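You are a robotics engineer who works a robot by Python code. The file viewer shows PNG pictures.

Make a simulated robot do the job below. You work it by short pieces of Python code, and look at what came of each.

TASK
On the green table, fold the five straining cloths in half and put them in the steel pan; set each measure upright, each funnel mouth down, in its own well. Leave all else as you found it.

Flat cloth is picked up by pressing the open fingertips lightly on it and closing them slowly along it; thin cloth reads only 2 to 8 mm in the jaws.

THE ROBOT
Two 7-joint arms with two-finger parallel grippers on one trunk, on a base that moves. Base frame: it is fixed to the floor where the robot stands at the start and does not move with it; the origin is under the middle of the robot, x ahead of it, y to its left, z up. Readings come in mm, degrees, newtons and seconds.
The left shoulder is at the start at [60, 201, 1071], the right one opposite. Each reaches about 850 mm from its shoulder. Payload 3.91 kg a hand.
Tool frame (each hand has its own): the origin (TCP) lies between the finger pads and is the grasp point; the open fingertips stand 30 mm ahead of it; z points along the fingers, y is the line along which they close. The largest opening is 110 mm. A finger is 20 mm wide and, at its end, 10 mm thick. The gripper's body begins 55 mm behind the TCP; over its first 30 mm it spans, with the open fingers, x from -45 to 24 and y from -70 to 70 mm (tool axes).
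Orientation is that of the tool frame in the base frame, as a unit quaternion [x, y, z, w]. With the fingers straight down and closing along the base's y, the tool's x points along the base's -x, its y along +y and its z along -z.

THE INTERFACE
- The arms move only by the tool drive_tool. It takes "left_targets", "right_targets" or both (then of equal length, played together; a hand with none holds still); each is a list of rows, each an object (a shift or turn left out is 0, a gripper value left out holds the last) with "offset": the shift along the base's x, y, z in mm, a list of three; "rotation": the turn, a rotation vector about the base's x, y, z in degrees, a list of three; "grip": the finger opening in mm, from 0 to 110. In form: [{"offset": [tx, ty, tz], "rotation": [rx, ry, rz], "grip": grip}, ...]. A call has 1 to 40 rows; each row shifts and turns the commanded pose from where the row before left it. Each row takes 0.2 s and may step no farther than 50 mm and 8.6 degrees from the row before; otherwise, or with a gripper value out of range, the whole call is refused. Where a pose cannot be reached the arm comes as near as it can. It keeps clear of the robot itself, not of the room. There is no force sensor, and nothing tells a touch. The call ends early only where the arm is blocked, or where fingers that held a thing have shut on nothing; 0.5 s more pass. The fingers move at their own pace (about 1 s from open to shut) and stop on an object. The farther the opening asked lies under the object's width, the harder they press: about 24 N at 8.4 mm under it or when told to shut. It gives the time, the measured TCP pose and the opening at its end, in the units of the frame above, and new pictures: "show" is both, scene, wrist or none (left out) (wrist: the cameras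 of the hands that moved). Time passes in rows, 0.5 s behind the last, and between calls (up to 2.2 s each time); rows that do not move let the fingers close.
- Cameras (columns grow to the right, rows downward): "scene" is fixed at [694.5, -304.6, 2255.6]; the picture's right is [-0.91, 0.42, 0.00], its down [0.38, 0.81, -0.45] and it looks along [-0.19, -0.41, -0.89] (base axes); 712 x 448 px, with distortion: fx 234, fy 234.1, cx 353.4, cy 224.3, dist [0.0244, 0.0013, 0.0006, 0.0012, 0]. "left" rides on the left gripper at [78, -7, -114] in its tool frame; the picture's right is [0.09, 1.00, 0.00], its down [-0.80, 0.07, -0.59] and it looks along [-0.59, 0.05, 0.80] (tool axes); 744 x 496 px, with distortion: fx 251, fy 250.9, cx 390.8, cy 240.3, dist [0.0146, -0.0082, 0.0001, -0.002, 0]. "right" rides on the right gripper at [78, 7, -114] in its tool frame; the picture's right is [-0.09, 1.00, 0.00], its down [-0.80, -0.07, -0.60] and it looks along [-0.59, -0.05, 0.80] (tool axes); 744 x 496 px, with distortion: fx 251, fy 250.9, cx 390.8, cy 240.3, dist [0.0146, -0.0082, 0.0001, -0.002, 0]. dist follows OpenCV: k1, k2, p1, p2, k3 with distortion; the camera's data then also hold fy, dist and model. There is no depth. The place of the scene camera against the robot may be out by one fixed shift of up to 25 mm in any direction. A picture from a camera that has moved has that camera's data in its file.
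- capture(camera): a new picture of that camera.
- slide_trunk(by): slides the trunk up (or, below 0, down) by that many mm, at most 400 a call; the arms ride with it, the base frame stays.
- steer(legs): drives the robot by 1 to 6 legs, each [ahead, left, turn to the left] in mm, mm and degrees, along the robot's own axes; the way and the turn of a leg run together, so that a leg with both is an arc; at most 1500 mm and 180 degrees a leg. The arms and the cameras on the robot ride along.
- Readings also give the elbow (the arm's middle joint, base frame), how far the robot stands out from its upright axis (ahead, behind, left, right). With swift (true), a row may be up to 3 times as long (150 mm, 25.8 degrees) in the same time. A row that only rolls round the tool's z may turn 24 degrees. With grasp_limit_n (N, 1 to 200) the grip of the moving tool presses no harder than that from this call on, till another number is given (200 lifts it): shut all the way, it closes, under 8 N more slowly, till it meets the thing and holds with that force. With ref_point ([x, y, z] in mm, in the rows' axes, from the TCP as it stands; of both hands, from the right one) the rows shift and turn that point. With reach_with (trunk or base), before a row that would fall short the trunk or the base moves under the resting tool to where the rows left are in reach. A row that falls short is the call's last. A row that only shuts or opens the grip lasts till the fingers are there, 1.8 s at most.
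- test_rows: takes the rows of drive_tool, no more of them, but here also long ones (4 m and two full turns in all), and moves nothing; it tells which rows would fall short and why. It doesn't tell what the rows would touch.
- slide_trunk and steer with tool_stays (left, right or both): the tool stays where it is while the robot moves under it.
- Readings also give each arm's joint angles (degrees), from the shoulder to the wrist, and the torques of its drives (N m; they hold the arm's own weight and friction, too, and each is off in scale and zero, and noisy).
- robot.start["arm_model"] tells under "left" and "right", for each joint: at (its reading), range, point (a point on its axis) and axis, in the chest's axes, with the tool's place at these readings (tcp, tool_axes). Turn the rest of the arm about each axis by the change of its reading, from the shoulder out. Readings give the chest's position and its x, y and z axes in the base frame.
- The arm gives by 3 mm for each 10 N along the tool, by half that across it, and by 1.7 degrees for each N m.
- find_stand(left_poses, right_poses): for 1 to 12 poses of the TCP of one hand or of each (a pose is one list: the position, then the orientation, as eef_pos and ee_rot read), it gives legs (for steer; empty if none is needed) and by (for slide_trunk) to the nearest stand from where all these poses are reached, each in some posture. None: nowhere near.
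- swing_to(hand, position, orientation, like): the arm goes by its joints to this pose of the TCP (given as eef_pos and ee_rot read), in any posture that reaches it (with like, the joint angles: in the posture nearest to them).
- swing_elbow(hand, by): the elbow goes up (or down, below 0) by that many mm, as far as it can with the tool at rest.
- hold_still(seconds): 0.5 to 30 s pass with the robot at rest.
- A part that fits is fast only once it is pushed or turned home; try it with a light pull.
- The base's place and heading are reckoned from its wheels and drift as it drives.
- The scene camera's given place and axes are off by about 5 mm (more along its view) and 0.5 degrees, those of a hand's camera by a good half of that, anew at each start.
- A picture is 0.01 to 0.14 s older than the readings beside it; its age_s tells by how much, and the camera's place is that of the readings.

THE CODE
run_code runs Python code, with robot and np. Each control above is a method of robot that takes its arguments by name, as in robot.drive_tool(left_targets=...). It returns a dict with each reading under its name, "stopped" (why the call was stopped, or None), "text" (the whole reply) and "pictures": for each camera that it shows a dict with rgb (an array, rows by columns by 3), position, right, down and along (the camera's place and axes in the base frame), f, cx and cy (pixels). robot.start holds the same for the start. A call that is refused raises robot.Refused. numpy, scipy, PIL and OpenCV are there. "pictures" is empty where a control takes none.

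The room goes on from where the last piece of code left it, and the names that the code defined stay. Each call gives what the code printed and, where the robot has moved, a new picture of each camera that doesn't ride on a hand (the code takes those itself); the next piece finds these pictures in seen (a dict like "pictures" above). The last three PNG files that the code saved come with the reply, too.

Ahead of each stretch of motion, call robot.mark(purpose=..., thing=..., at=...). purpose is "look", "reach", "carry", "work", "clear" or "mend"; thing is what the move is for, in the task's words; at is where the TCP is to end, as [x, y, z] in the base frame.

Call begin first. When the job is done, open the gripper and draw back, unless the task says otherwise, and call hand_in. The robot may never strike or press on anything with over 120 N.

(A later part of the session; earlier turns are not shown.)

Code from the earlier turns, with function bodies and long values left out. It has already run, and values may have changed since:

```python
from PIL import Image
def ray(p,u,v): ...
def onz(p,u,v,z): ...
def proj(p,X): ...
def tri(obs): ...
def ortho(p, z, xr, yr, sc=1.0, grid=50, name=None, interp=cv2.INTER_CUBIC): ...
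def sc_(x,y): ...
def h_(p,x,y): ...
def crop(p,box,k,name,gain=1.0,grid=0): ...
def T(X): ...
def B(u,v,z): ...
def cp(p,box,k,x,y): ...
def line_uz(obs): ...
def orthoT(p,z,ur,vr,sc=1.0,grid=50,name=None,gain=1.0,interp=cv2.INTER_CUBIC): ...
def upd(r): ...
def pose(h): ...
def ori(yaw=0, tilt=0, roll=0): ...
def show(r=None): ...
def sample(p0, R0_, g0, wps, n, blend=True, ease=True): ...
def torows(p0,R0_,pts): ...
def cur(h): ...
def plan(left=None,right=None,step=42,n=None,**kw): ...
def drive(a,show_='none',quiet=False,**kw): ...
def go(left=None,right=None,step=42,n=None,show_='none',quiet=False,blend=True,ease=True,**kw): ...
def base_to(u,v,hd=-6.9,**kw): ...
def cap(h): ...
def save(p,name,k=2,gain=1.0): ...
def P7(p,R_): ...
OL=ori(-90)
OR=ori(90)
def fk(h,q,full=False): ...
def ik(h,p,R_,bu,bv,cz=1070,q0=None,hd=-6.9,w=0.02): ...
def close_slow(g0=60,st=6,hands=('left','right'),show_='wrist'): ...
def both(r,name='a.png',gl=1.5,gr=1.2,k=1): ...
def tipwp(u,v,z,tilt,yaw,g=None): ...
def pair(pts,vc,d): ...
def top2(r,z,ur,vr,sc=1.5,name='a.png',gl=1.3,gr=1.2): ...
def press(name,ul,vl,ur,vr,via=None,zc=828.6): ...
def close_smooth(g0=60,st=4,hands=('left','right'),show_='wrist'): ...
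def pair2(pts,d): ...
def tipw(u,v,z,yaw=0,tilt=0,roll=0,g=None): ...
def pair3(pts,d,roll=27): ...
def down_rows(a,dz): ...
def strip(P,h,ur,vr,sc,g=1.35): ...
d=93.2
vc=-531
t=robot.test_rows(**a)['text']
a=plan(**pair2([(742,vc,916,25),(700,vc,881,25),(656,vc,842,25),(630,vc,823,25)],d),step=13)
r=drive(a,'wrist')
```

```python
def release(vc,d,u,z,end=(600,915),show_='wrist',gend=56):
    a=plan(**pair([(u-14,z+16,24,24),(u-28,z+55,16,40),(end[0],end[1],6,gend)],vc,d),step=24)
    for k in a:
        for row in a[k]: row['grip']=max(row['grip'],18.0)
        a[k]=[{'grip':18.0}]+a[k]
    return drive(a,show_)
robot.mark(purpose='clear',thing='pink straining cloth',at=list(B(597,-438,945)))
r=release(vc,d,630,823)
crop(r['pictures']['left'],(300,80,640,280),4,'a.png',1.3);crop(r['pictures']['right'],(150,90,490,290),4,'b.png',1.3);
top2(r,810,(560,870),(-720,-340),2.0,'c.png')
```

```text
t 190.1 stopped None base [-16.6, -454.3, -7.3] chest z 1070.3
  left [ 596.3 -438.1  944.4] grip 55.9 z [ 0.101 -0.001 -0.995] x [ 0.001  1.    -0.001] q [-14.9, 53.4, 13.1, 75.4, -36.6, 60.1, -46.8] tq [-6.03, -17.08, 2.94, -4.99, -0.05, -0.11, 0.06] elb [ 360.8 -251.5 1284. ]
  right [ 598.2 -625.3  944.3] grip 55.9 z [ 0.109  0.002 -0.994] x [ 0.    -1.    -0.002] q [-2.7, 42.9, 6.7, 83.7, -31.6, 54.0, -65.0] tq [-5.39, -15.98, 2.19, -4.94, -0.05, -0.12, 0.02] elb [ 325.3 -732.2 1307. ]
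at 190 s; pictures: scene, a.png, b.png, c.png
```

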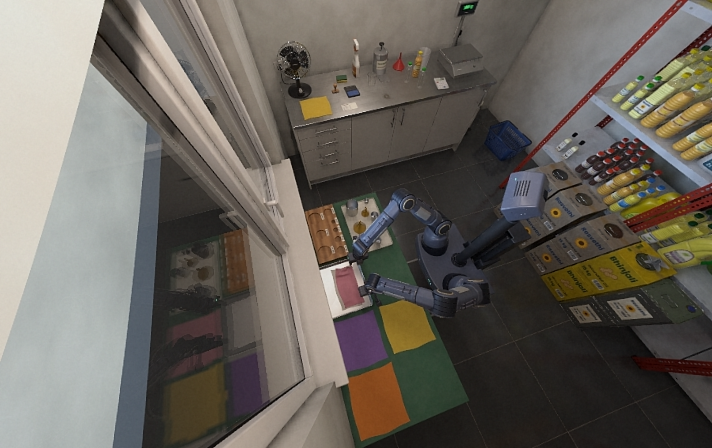

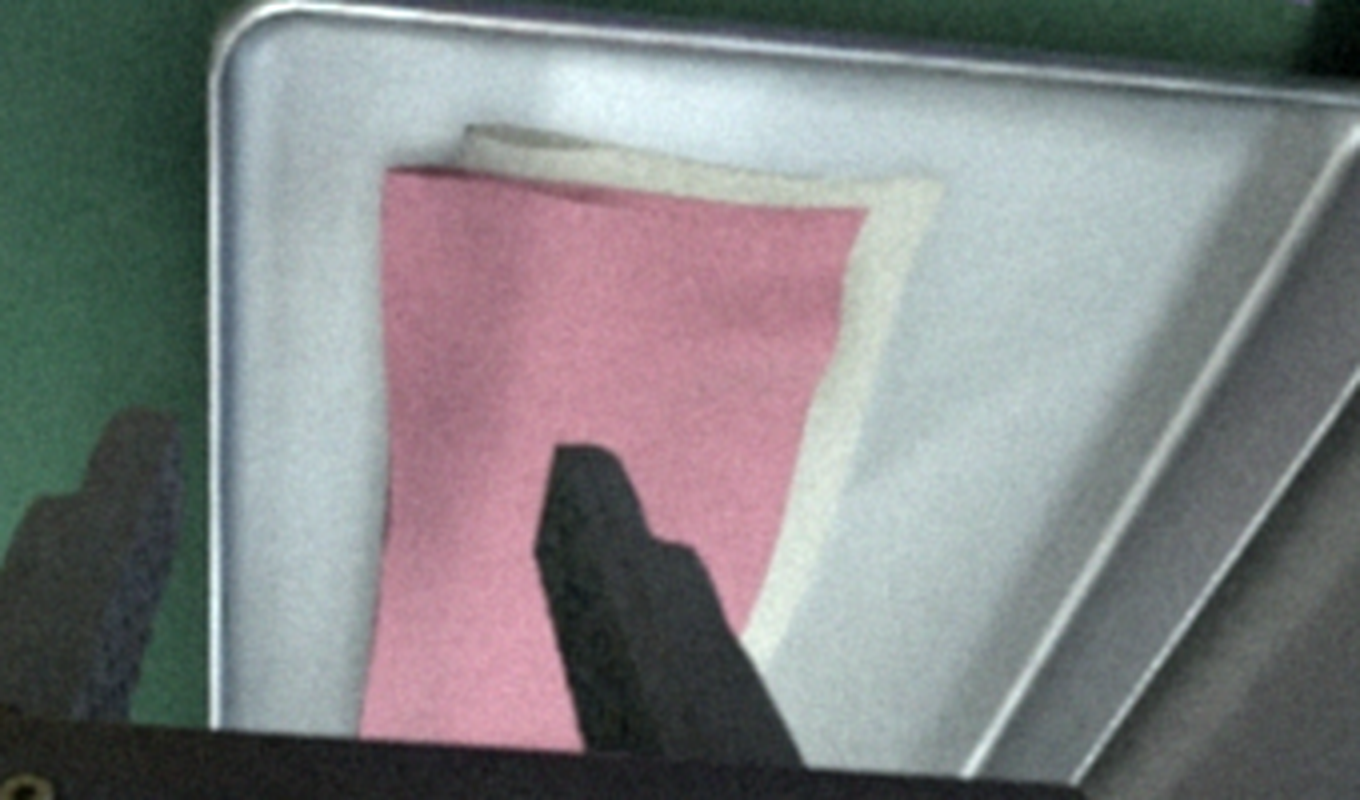

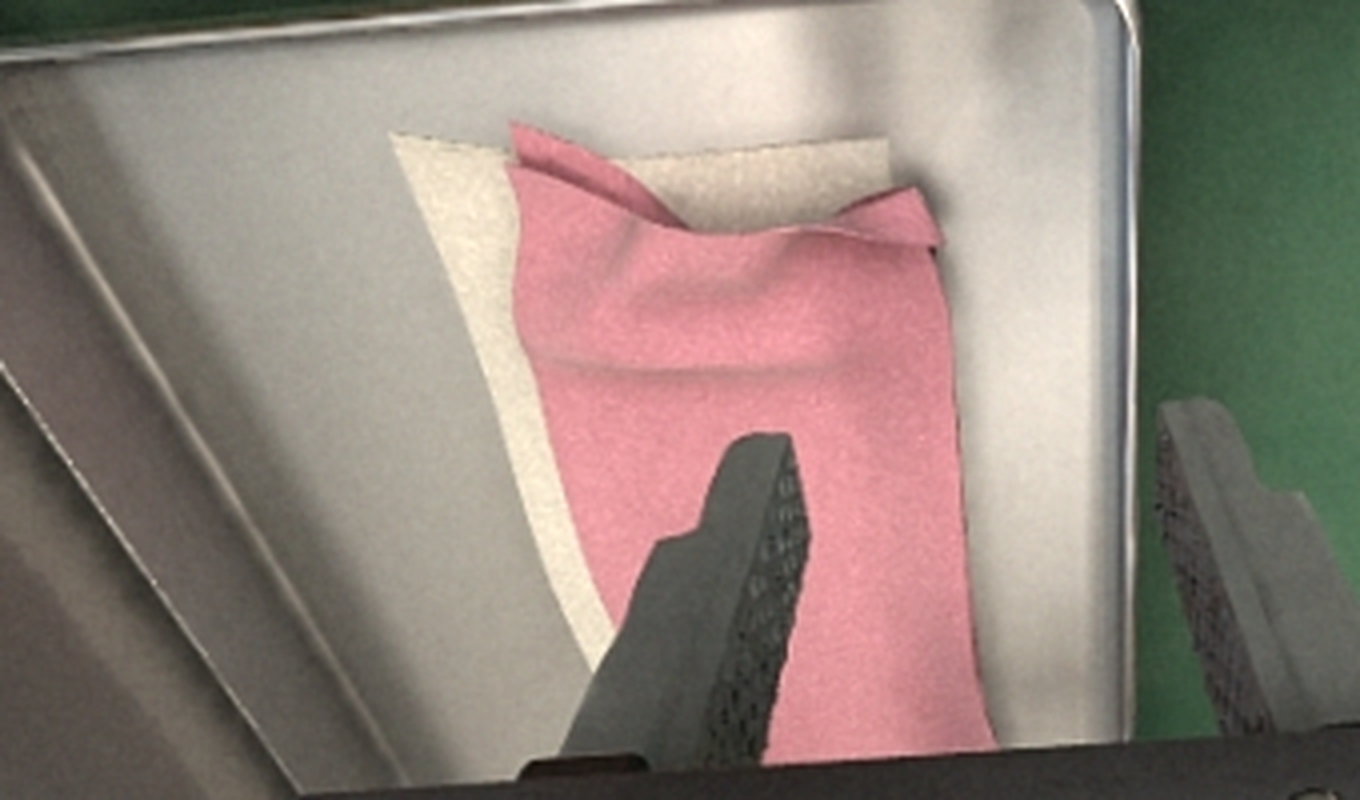

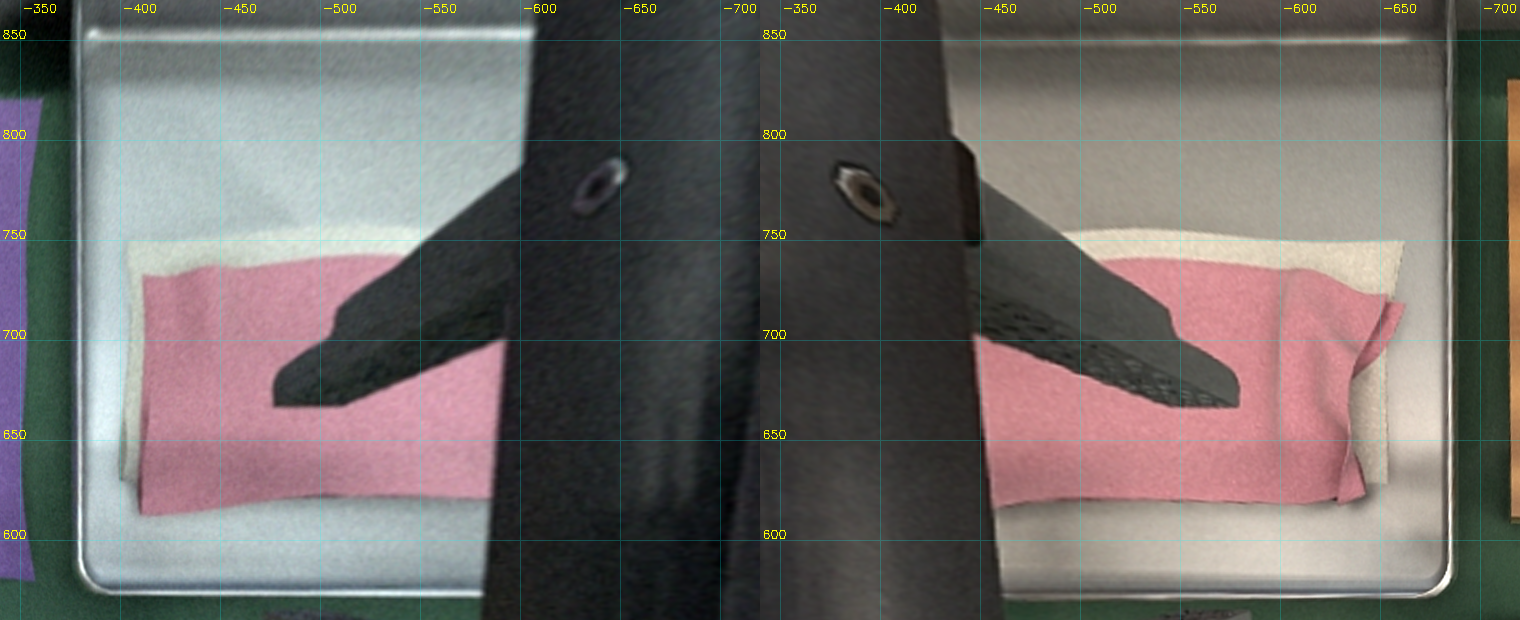

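```python
robot.mark(purpose='reach',thing='yellow straining cloth',at=list(B(427,-138,831)))
a=plan(left=[(B(500,-260,945),OL,48),(B(427,-138,900),OL,48)],right=[(B(497,-447,945),OR,48),(B(420.5,-325,900),OR,48)],step=42)
t=robot.test_rows(**a)['text']; print(t)
r=drive(a,'wrist')
top2(r,801.5,(260,600),(-420,-40),2.0,'c.png')
```

```text
every row is in reach
t 192.6 stopped None base [-16.6, -454.3, -7.3] chest z 1070.3
  left [ 426.7 -137.5  899.5] grip 49.0 z [ 0.    -0.003 -1.   ] x [ 0.004  1.    -0.003] q [23.1, 23.9, 7.7, 115.5, -35.7, 40.5, -78.6] tq [-3.98, -11.54, 1.98, -3.59, -0.03, 0.05, 0.11] elb [ 225.4  -97.6 1342. ]
  right [ 421.2 -325.7  899.9] grip 48.6 z [ 0.  0. -1.] x [-0.004 -1.    -0.   ] q [-38.9, 58.0, 9.3, 89.3, -28.6, 51.4, -23.8] tq [-4.07, -17.01, 2.22, -4.26, 0.06, 0.01, -0.01] elb [ 319.3 -549.6 1300. ]
at 193 s; pictures: scene, c.png
```

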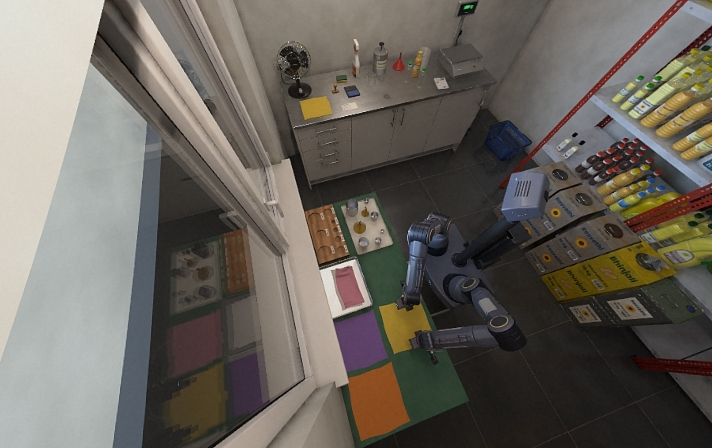

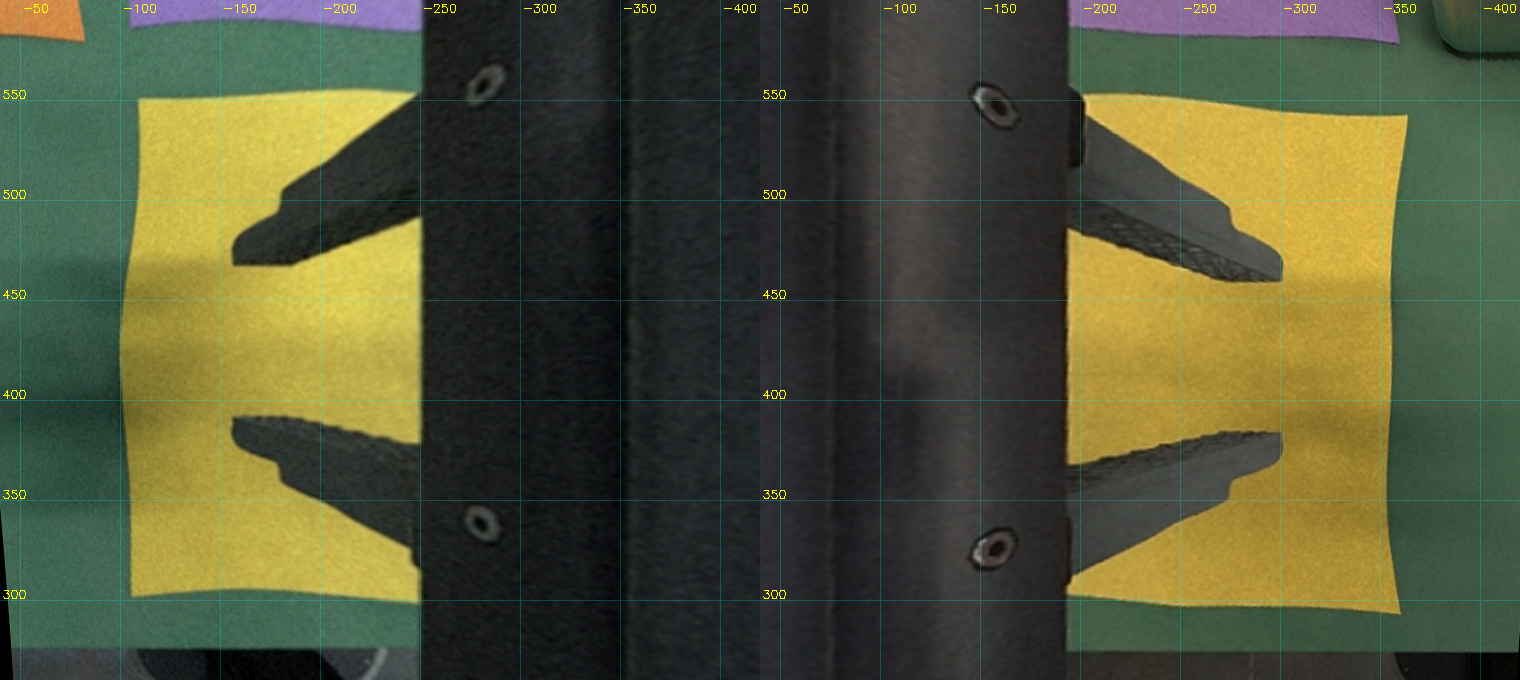

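```python
def pressdown(ul,vl,ur,vr,zc=828.3):
    a=plan(left=[(B(ul,vl,870),OL),(B(ul,vl,840),OL)],right=[(B(ur,vr,870),OR),(B(ur,vr,840),OR)],step=30)
    return drive(down_rows(a,zc-840),'wrist')
def close_to(g0,g1,st=3.6,hands=('left','right')):
    n=max(1,int(round((g0-g1)/st))); gs=np.linspace(g0,g1,n+1)[1:]
    return drive({h+'_targets':[{'grip':float(round(g,1)),'offset':[0,0,-0.01]} for g in gs] for h in hands},'wrist',quiet=True)
def strips(P,ur,vl,vr,sc=3.0,name='a.png'):
    Image.fromarray(np.hstack([strip(P,'left',ur,vl,sc,1.3),strip(P,'right',ur,vr,sc,1.2)])).save(name)
r=pressdown(426.5,-138,422.5,-326); P=[r['pictures']]
r=close_to(48,30); P.append(r['pictures']); show(r)
strips(P,(285,565),(-205,-90),(-375,-260),3.2)
```

```text
t 194.6 stopped None base [-16.6, -454.3, -7.3] chest z 1070.4
  left [ 425.9 -137.8  831. ] grip 47.1 z [-0.     0.003 -1.   ] x [0.004 1.    0.003] q [22.0, 34.5, 1.9, 115.6, -43.5, 29.7, -72.2] tq [-2.95, -10.48, 1.07, -1.27, 0.07, -0.06, 0.03] elb [ 277.   -91.4 1308. ]
  right [ 423.9 -325.8  831.3] grip 45.6 z [ 0.    -0.003 -1.   ] x [-0.004 -1.     0.003] q [-38.2, 66.4, 6.5, 88.6, -31.3, 43.5, -22.3] tq [-4.0, -14.13, 1.11, -2.46, -0.02, -0.21, 0.06] elb [ 339.4 -524.  1264. ]
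t 197.0 stopped None base [-16.6, -454.3, -7.3] chest z 1070.4
  left [ 425.6 -137.9  831. ] grip 30.4 z [-0.     0.003 -1.   ] x [-0.     1.     0.003] q [21.7, 34.5, 1.7, 115.6, -43.6, 29.7, -71.7] tq [-3.32, -10.28, 1.22, -1.63, 0.06, -0.09, 0.06] elb [ 277.1  -92.4 1308. ]
  right [ 423.5 -325.4  831.3] grip 30.0 z [ 0.    -0.006 -1.   ] x [-0.004 -1.     0.006] q [-38.4, 66.4, 6.4, 88.5, -31.2, 43.7, -22.2] tq [-3.56, -14.01, 1.07, -3.06, -0.15, -0.26, 0.05] elb [ 339.3 -523.  1263. ]
at 197 s; pictures: scene, a.png
```

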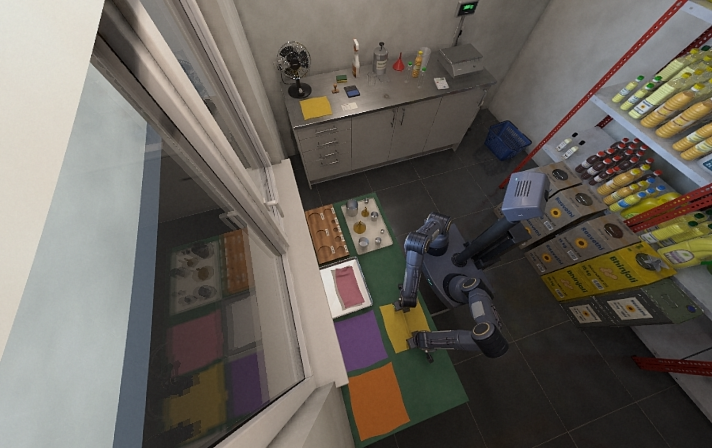

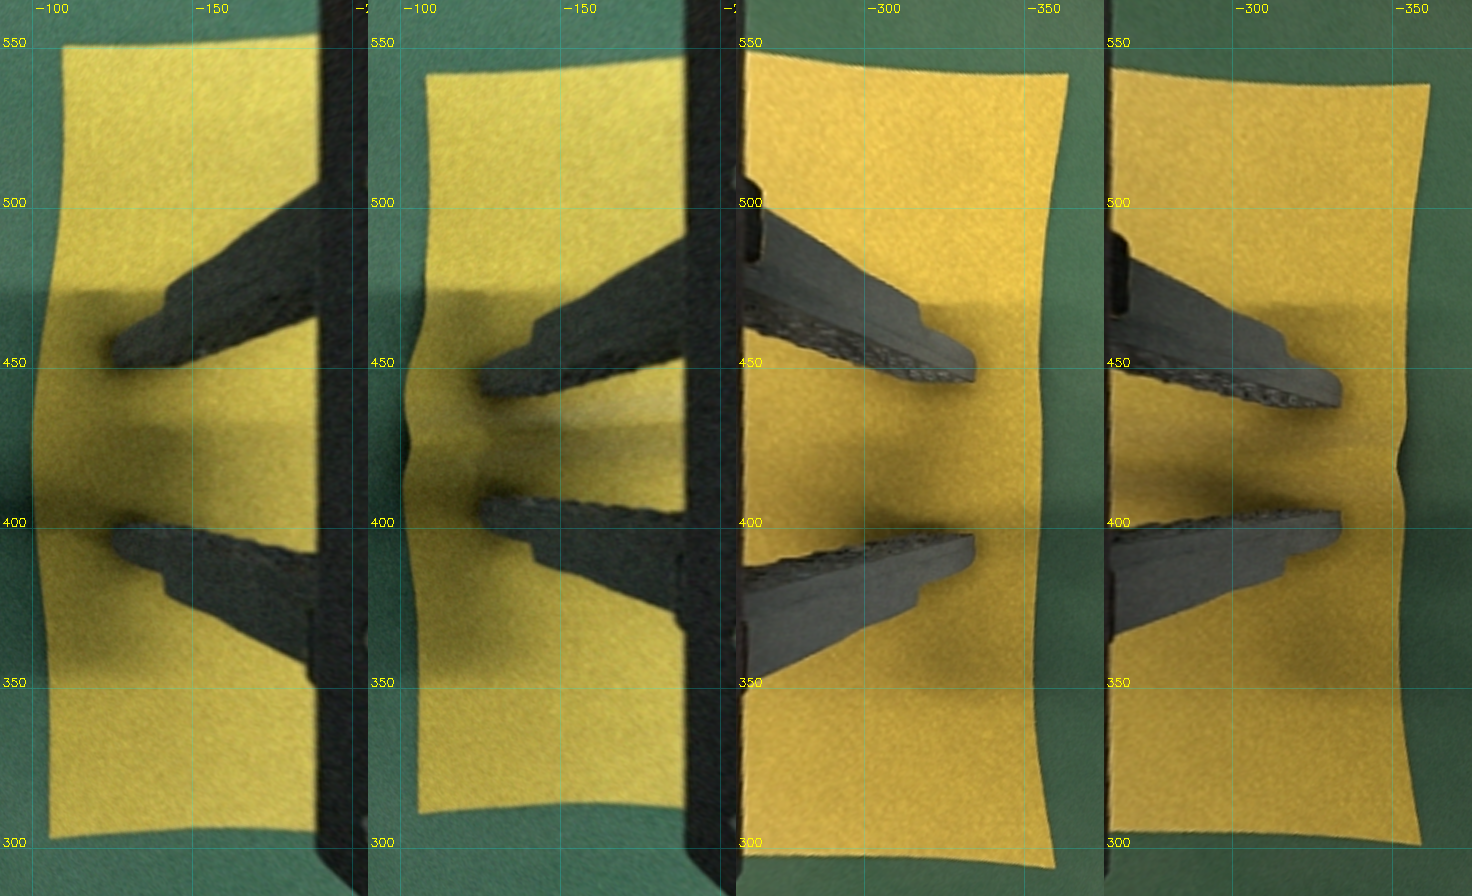

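```python
def finish_close(g0=30):
    gs=np.linspace(g0,12,6)[1:]
    return drive({h+'_targets':[{'grip':float(round(g,1)),'offset':[0,0,-0.01]} for g in gs]+[{'grip':0.0},{}] for h in ('left','right')},'wrist')
r=finish_close(); P=[P[-1],r['pictures']]
strips(P,(285,565),(-205,-90),(-375,-260),3.2)
```

```text
t 204.6 stopped None base [-16.6, -454.3, -7.3] chest z 1070.4
  left [ 426.7 -138.   831. ] grip 4.6 z [ 0.003  0.003 -1.   ] x [-0.002  1.     0.003] q [21.6, 34.5, 1.7, 115.6, -43.6, 29.6, -71.6] tq [-3.08, -10.34, 1.06, -0.97, 0.08, 0.13, 0.05] elb [ 277.1  -92.4 1308. ]
  right [ 423.3 -325.6  831.3] grip 1.9 z [ 0.    -0.006 -1.   ] x [-0.006 -1.     0.006] q [-38.4, 66.4, 6.4, 88.6, -31.2, 43.6, -22.2] tq [-3.53, -14.54, 0.89, -3.4, -0.25, -0.41, 0.04] elb [ 339.3 -523.  1264. ]
at 205 s; pictures: scene, a.png
```

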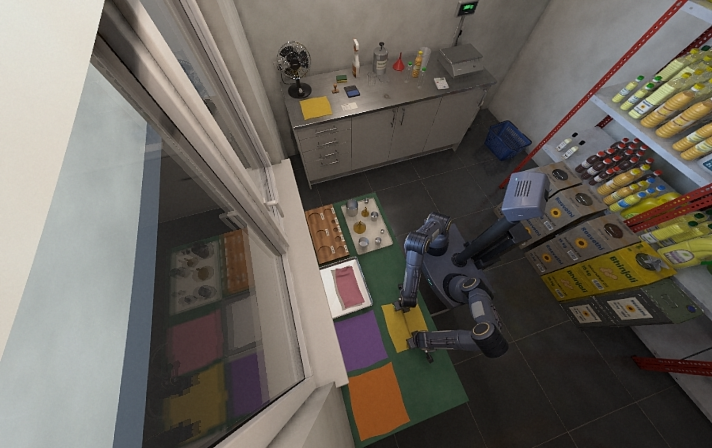

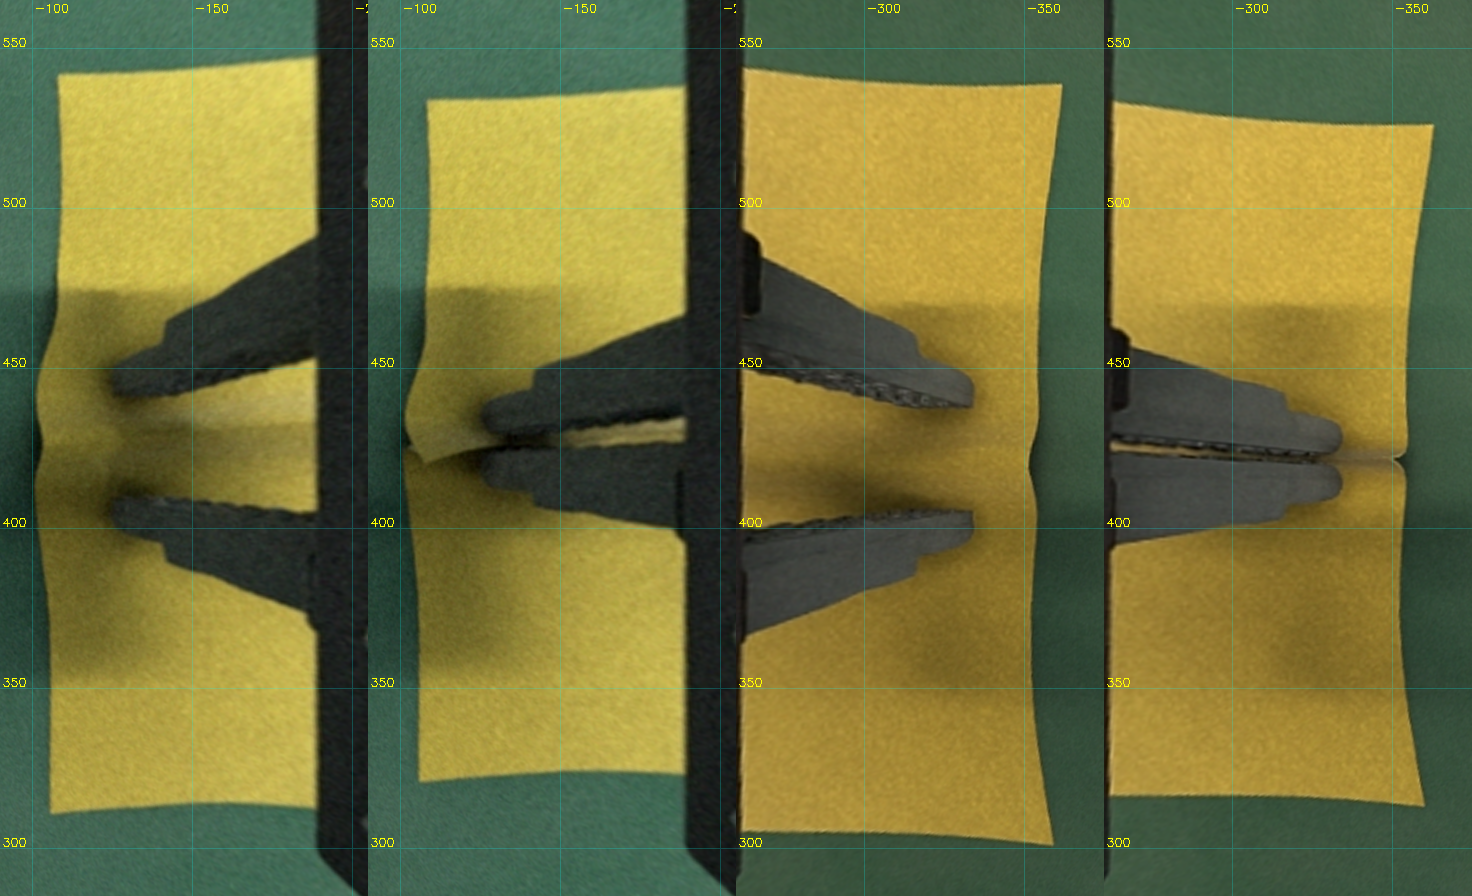

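```python
robot.mark(purpose='work',thing='yellow straining cloth: fold in half',at=list(B(430,-138,1000)))
r=go(left=[(B(426,-138,900),OL),(B(430,-140,995),OL)],right=[(B(424,-326,900),OR),(B(430,-328,995),OR)],step=22,show_='wrist')
def hangpic(r,name='a.png'):
    a1=crop(r['pictures']['left'],(290,70,500,260),3,name,1.4);a2=crop(r['pictures']['right'],(290,80,500,270),3,name,1.2); Image.fromarray(np.hstack([a1,a2])).save(name)
hangpic(r)
```

```text
t 207.6 stopped None base [-16.6, -454.3, -7.3] chest z 1070.3
  left [ 428.8 -139.9  993.8] grip 1.9 z [-0.001  0.001 -1.   ] x [-0.002  1.     0.001] q [21.2, 12.5, 12.0, 110.6, -27.3, 56.7, -84.1] tq [-3.41, -10.3, 2.15, -4.75, -0.07, -0.11, 0.09] elb [ 168.1 -115.6 1371. ]
  right [ 430.3 -328.5  994.6] grip 1.9 z [ 0.002 -0.004 -1.   ] x [-0.006 -1.     0.004] q [-39.3, 49.7, 12.1, 83.8, -25.0, 65.2, -27.5] tq [-4.0, -15.72, 2.01, -5.52, 0.02, 0.17, 0.02] elb [ 295.7 -578.7 1332. ]
at 208 s; pictures: scene, a.png
```

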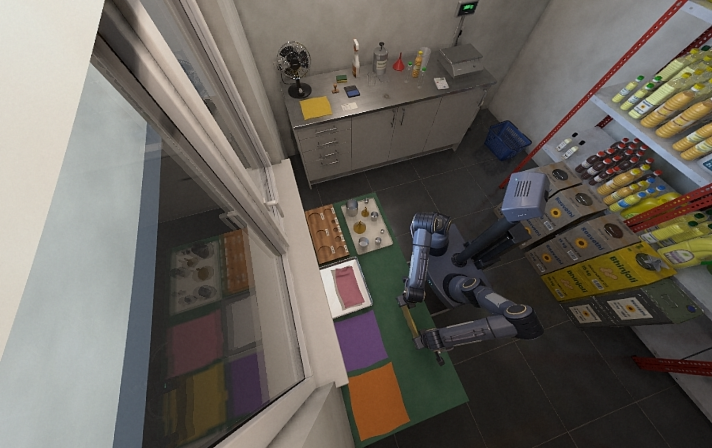

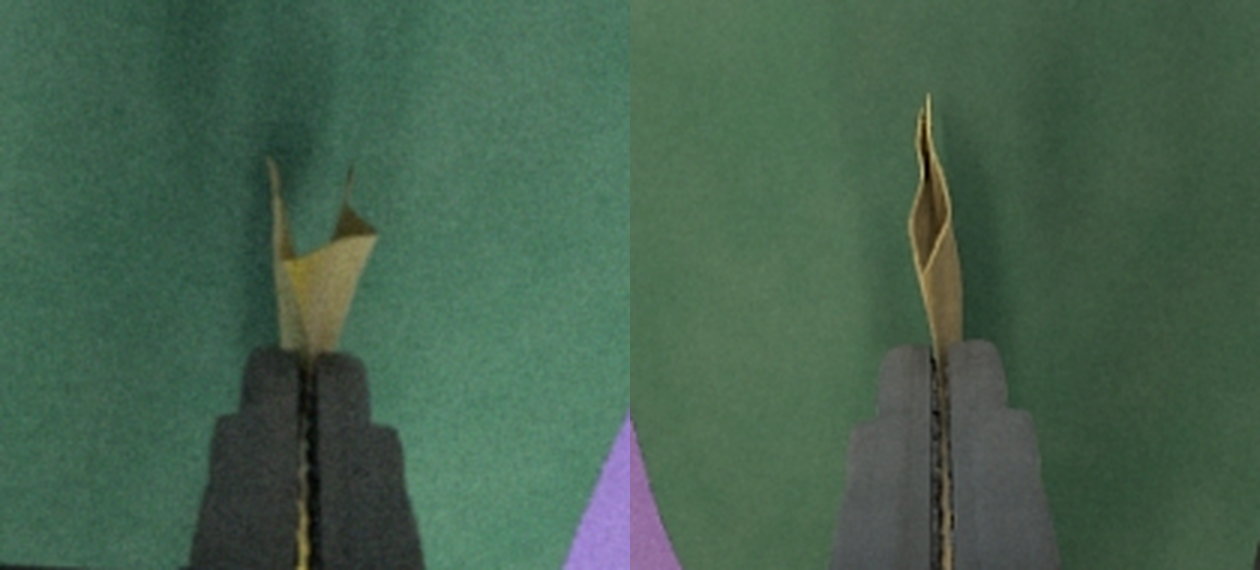

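```python
robot.mark(purpose='carry',thing='yellow straining cloth to the steel pan',at=list(B(640,-436,855)))
def lay(vc,d,via,dz=0,du=0):
    a=plan(**pair2(via+[(725+du,vc,972+dz,22),(780+du,vc,952+dz,25),(786+du,vc,934+dz,25)],d),step=32)
    t=robot.test_rows(**a)['text']; print(t)
    if 'every' not in t: return None
    drive(a,'none',quiet=True)
    a=plan(**pair2([(748+du,vc,910+dz,25),(710+du,vc,877+dz,25),(676+du,vc,846+dz,25),(650+du,vc,828+dz,25)],d),step=13)
    r=drive(a,'wrist')
    crop(r['pictures']['left'],(250,60,620,280),4,'a.png',1.3);crop(r['pictures']['right'],(170,70,540,290),4,'b.png',1.3)
    return r
d=95.3; vc=-531
r=lay(vc,d,[(530,-440,975,9)])
```

```text
every row is in reach
t 216.2 stopped None base [-16.6, -454.3, -7.3] chest z 1070.9
  left [ 637.3 -437.3  855.4] grip 1.9 z [ 0.423 -0.001 -0.906] x [-0.004  1.    -0.003] q [-19.2, 60.9, 0.6, 83.3, -60.2, 30.7, -22.8] tq [-5.33, -17.47, 0.65, -4.1, -0.37, 0.12, 0.11] elb [ 377.4 -289.8 1259. ]
  right [ 638.  -628.5  854.6] grip 1.9 z [ 0.42  -0.004 -0.908] x [-0.002 -1.     0.003] q [-9.5, 52.0, -10.2, 91.2, -44.6, 17.7, -49.3] tq [-4.49, -17.55, 0.32, -4.47, -0.13, 0.06, 0.01] elb [ 358.2 -687.9 1282. ]
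at 216 s; pictures: scene, a.png, b.png
```

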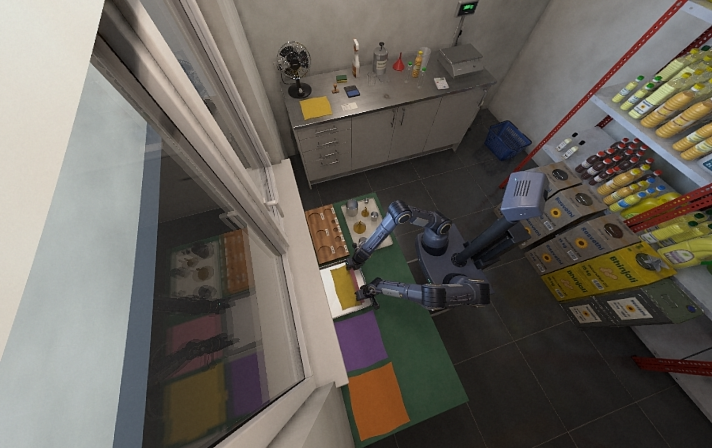

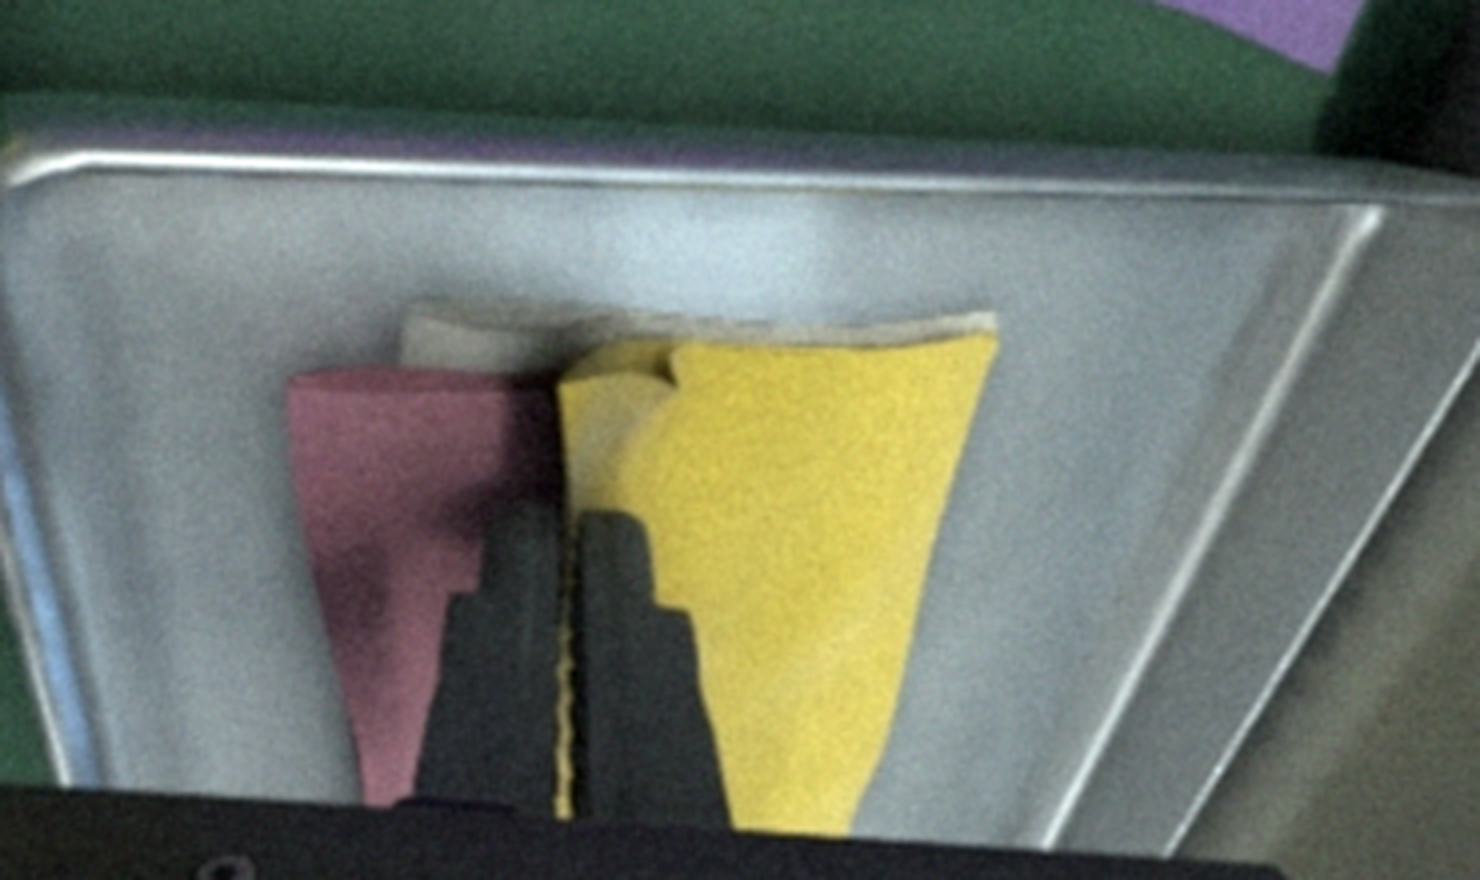

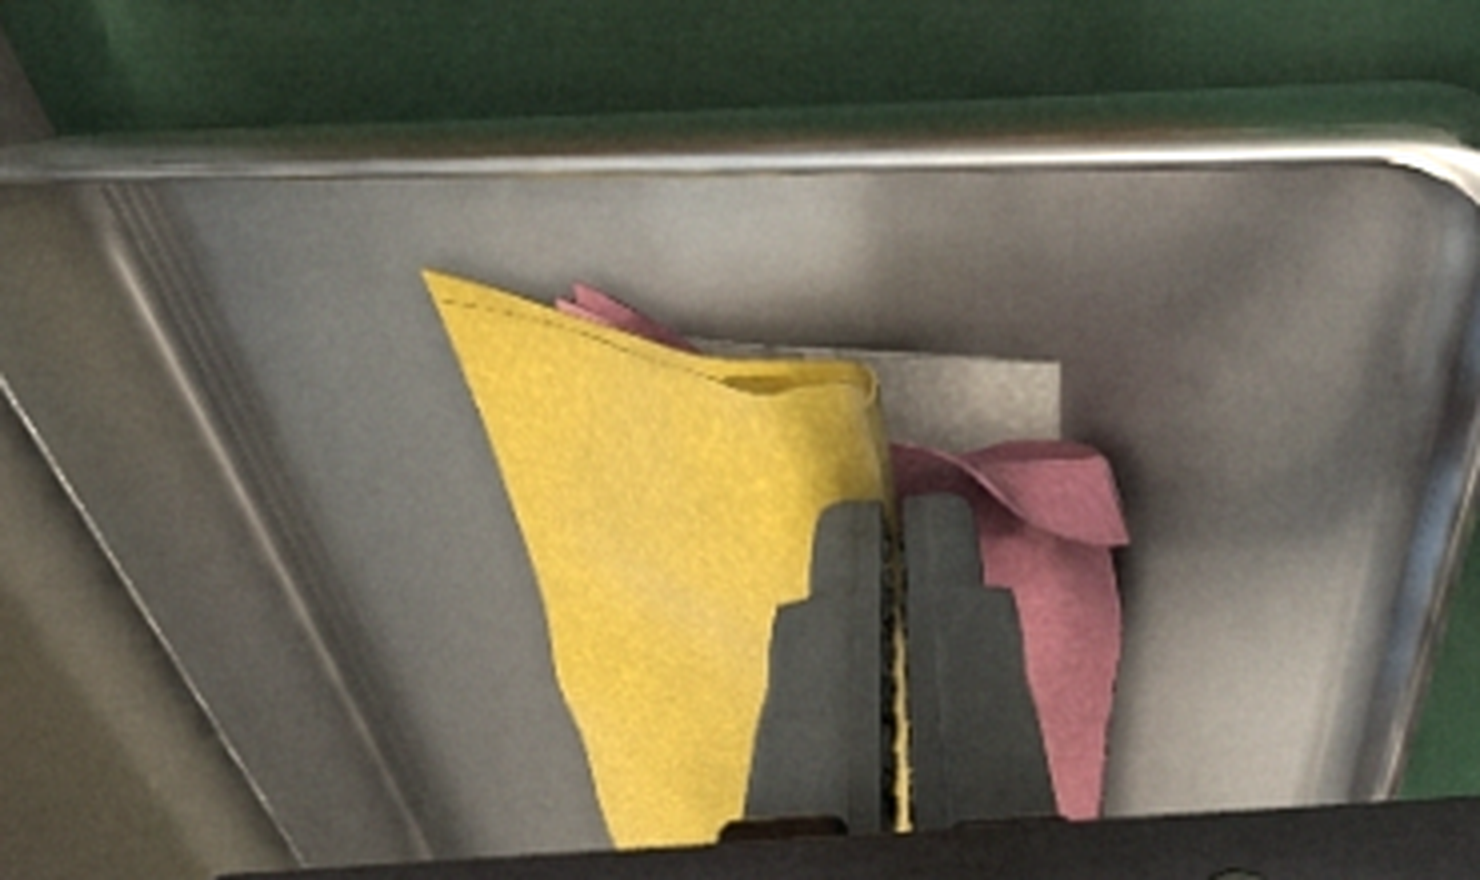

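```python
robot.mark(purpose='clear',thing='yellow straining cloth',at=list(B(607,-436,945)))
r=release(vc,d,650,828,end=(610,915),gend=48)
top2(r,812,(560,870),(-720,-340),2.0,'c.png')
```

```text
t 219.4 stopped None base [-16.6, -454.3, -7.3] chest z 1070.9
  left [ 607.  -435.8  944.3] grip 46.7 z [ 0.107  0.004 -0.994] x [0.001 1.    0.004] q [-13.0, 54.9, 15.9, 73.0, -39.4, 61.8, -46.4] tq [-5.6, -17.82, 3.2, -4.9, -0.04, -0.21, 0.01] elb [ 368.3 -246.5 1275. ]
  right [ 607.6 -627.7  944.4] grip 47.1 z [ 0.102 -0.003 -0.995] x [-0.006 -1.     0.002] q [-3.5, 44.3, 5.2, 80.9, -30.1, 55.1, -66.5] tq [-5.81, -16.53, 2.09, -5.3, -0.03, -0.07, 0.07] elb [ 330.8 -727.5 1303. ]
at 219 s; pictures: scene, c.png
```

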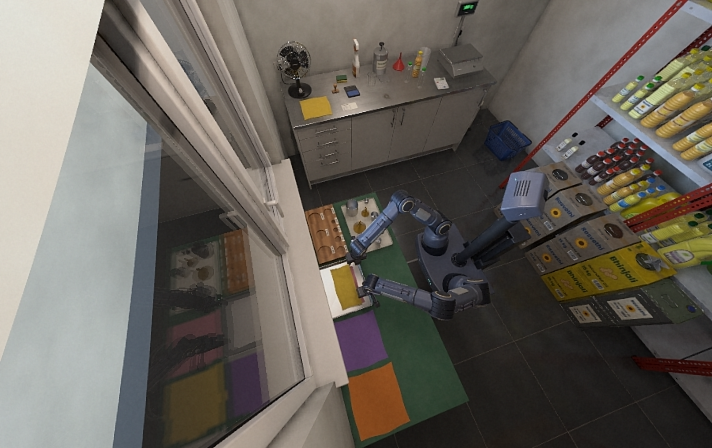

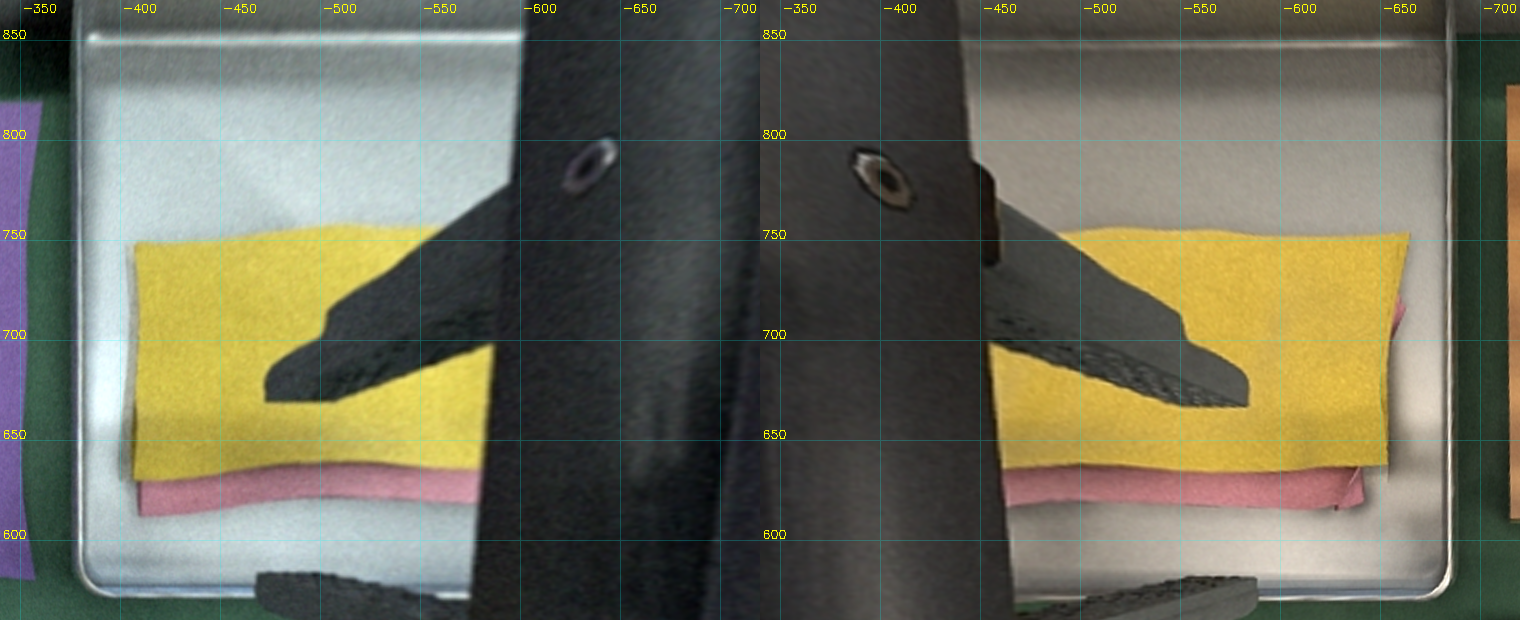

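```python
robot.mark(purpose='reach',thing='purple straining cloth',at=list(B(710,-136,831)))
base_to(44,-232)
a=plan(left=[(B(690,-145,925),OL,48),(B(709,-137,895),OL,48)],right=[(B(686,-335,925),OR,48),(B(705,-325,895),OR,48)],step=36)
t=robot.test_rows(**a)['text']; print(t)
if 'every' in t:
    r=drive(a,'wrist'); top2(r,801.5,(540,880),(-420,-40),2.0,'c.png')
```

```text
t 221.4 stopped None base [12.4, -245.0, -6.9] chest z 1070.9
  left [ 612.5 -216.1  944.1] grip 46.7 z [ 0.106  0.002 -0.994] x [-0.004  1.     0.002] q [-12.9, 54.9, 15.9, 73.0, -39.4, 61.7, -46.5] tq [-6.1, -17.94, 3.34, -4.94, -0.03, -0.11, 0.05] elb [ 372.1  -28.5 1275. ]
  right [ 614.  -408.4  944.4] grip 47.1 z [ 0.102 -0.002 -0.995] x [-0.    -1.     0.002] q [-3.5, 44.3, 5.2, 80.9, -30.1, 55.0, -66.5] tq [-6.0, -16.57, 2.12, -5.2, -0.05, -0.07, 0.08] elb [ 337.6 -509.1 1303. ]
every row is in reach
t 223.6 stopped None base [12.3, -245.1, -6.9] chest z 1070.9
  left [ 708.6 -137.   895.3] grip 46.7 z [ 0.003 -0.003 -1.   ] x [-0.004  1.    -0.003] q [-4.5, 71.8, 16.2, 40.2, -36.3, 75.5, -68.2] tq [-7.2, -20.63, 2.32, -5.09, 0.02, -0.01, 0.03] elb [ 423.   -24.4 1179. ]
  right [ 705.1 -325.4  894.9] grip 47.1 z [-0.     0.003 -1.   ] x [ 0.    -1.    -0.003] q [-9.0, 71.9, 6.7, 40.0, -27.0, 74.1, -69.9] tq [-7.56, -21.61, 1.39, -5.63, 0.03, 0.04, 0.06] elb [ 419.5 -428.7 1187. ]
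at 224 s; pictures: scene, c.png
```

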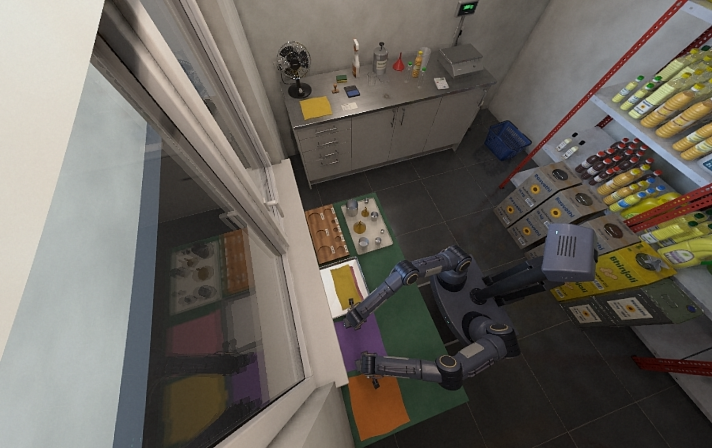

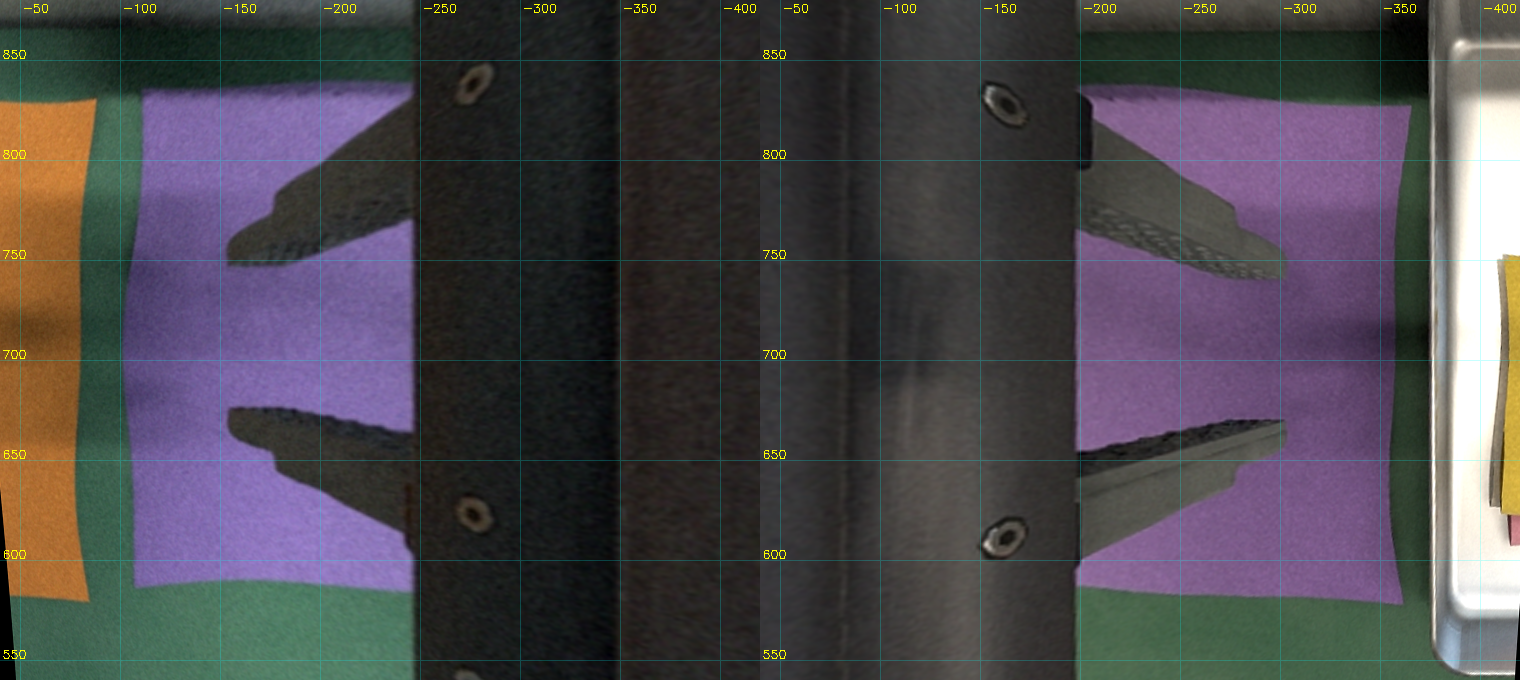

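```python
robot.mark(purpose='reach',thing='purple straining cloth',at=[float(x) for x in B(711,-139,829)])
r=pressdown(711,-139,707.5,-328)
P0=r['pictures']
r=close_to(48,30)
P1=r['pictures']
print(r['stopped'])
strips([P0,P1],(650,770),(-180,-95),(-375,-290),3.2)
```

```text
t 224.8 stopped None base [12.4, -245.1, -6.9] chest z 1071.1
  left [ 710.9 -139.5  831.1] grip 46.7 z [ 0.002 -0.004 -1.   ] x [-0.004  1.    -0.004] q [-3.2, 78.3, 14.9, 38.4, -36.8, 70.3, -68.3] tq [-6.82, -19.34, 1.62, -4.94, -0.15, -0.19, 0.0] elb [ 433.9  -31.1 1142. ]
  right [ 708.  -328.   831.4] grip 47.1 z [ 0.001  0.001 -1.   ] x [ 0.    -1.    -0.001] q [-7.0, 78.1, 5.9, 38.5, -27.6, 68.7, -70.4] tq [-5.5, -18.93, 0.8, -4.67, -0.15, 0.02, 0.03] elb [ 430.3 -426.4 1150. ]
None
at 227 s; pictures: scene, a.png
```

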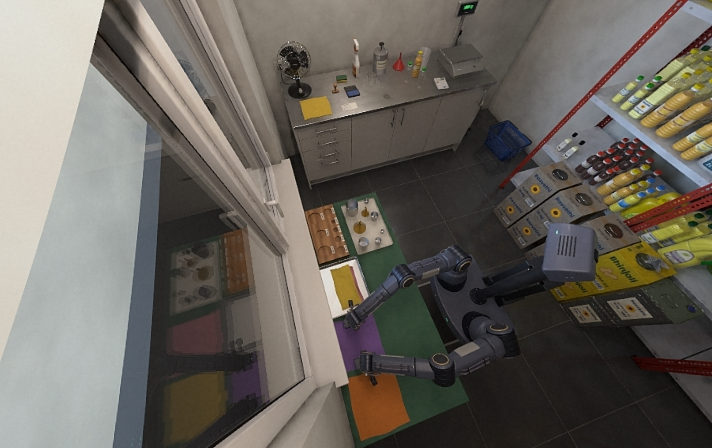

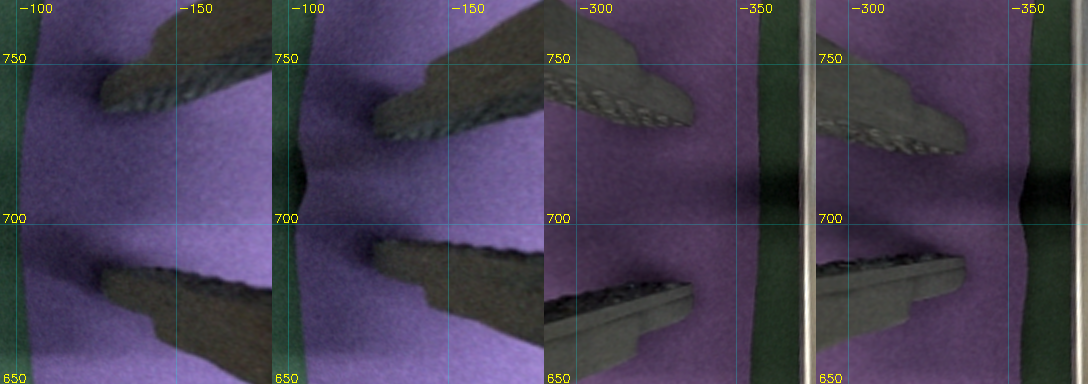

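```python
r=finish_close()
P2=r['pictures']
strips([P1,P2],(570,850),(-180,-85),(-380,-285),2.6)
```

```text
t 230.9 stopped None base [12.4, -245.1, -6.9] chest z 1071.0
  left [ 711.  -139.7  831. ] grip 1.9 z [ 0.004 -0.001 -1.   ] x [ 0.006  1.    -0.001] q [-3.2, 78.4, 14.9, 38.3, -36.9, 70.3, -68.8] tq [-5.83, -19.3, 1.22, -4.03, -0.23, 0.17, 0.06] elb [ 434.   -32.1 1141. ]
  right [ 708.1 -328.   831.4] grip 1.9 z [ 0.003  0.    -1.   ] x [-0.001 -1.    -0.   ] q [-7.1, 78.2, 5.8, 38.5, -27.6, 68.7, -70.3] tq [-5.6, -18.6, 0.47, -4.38, -0.3, -0.13, 0.05] elb [ 430.2 -425.4 1150. ]
at 231 s; pictures: scene, a.png
```

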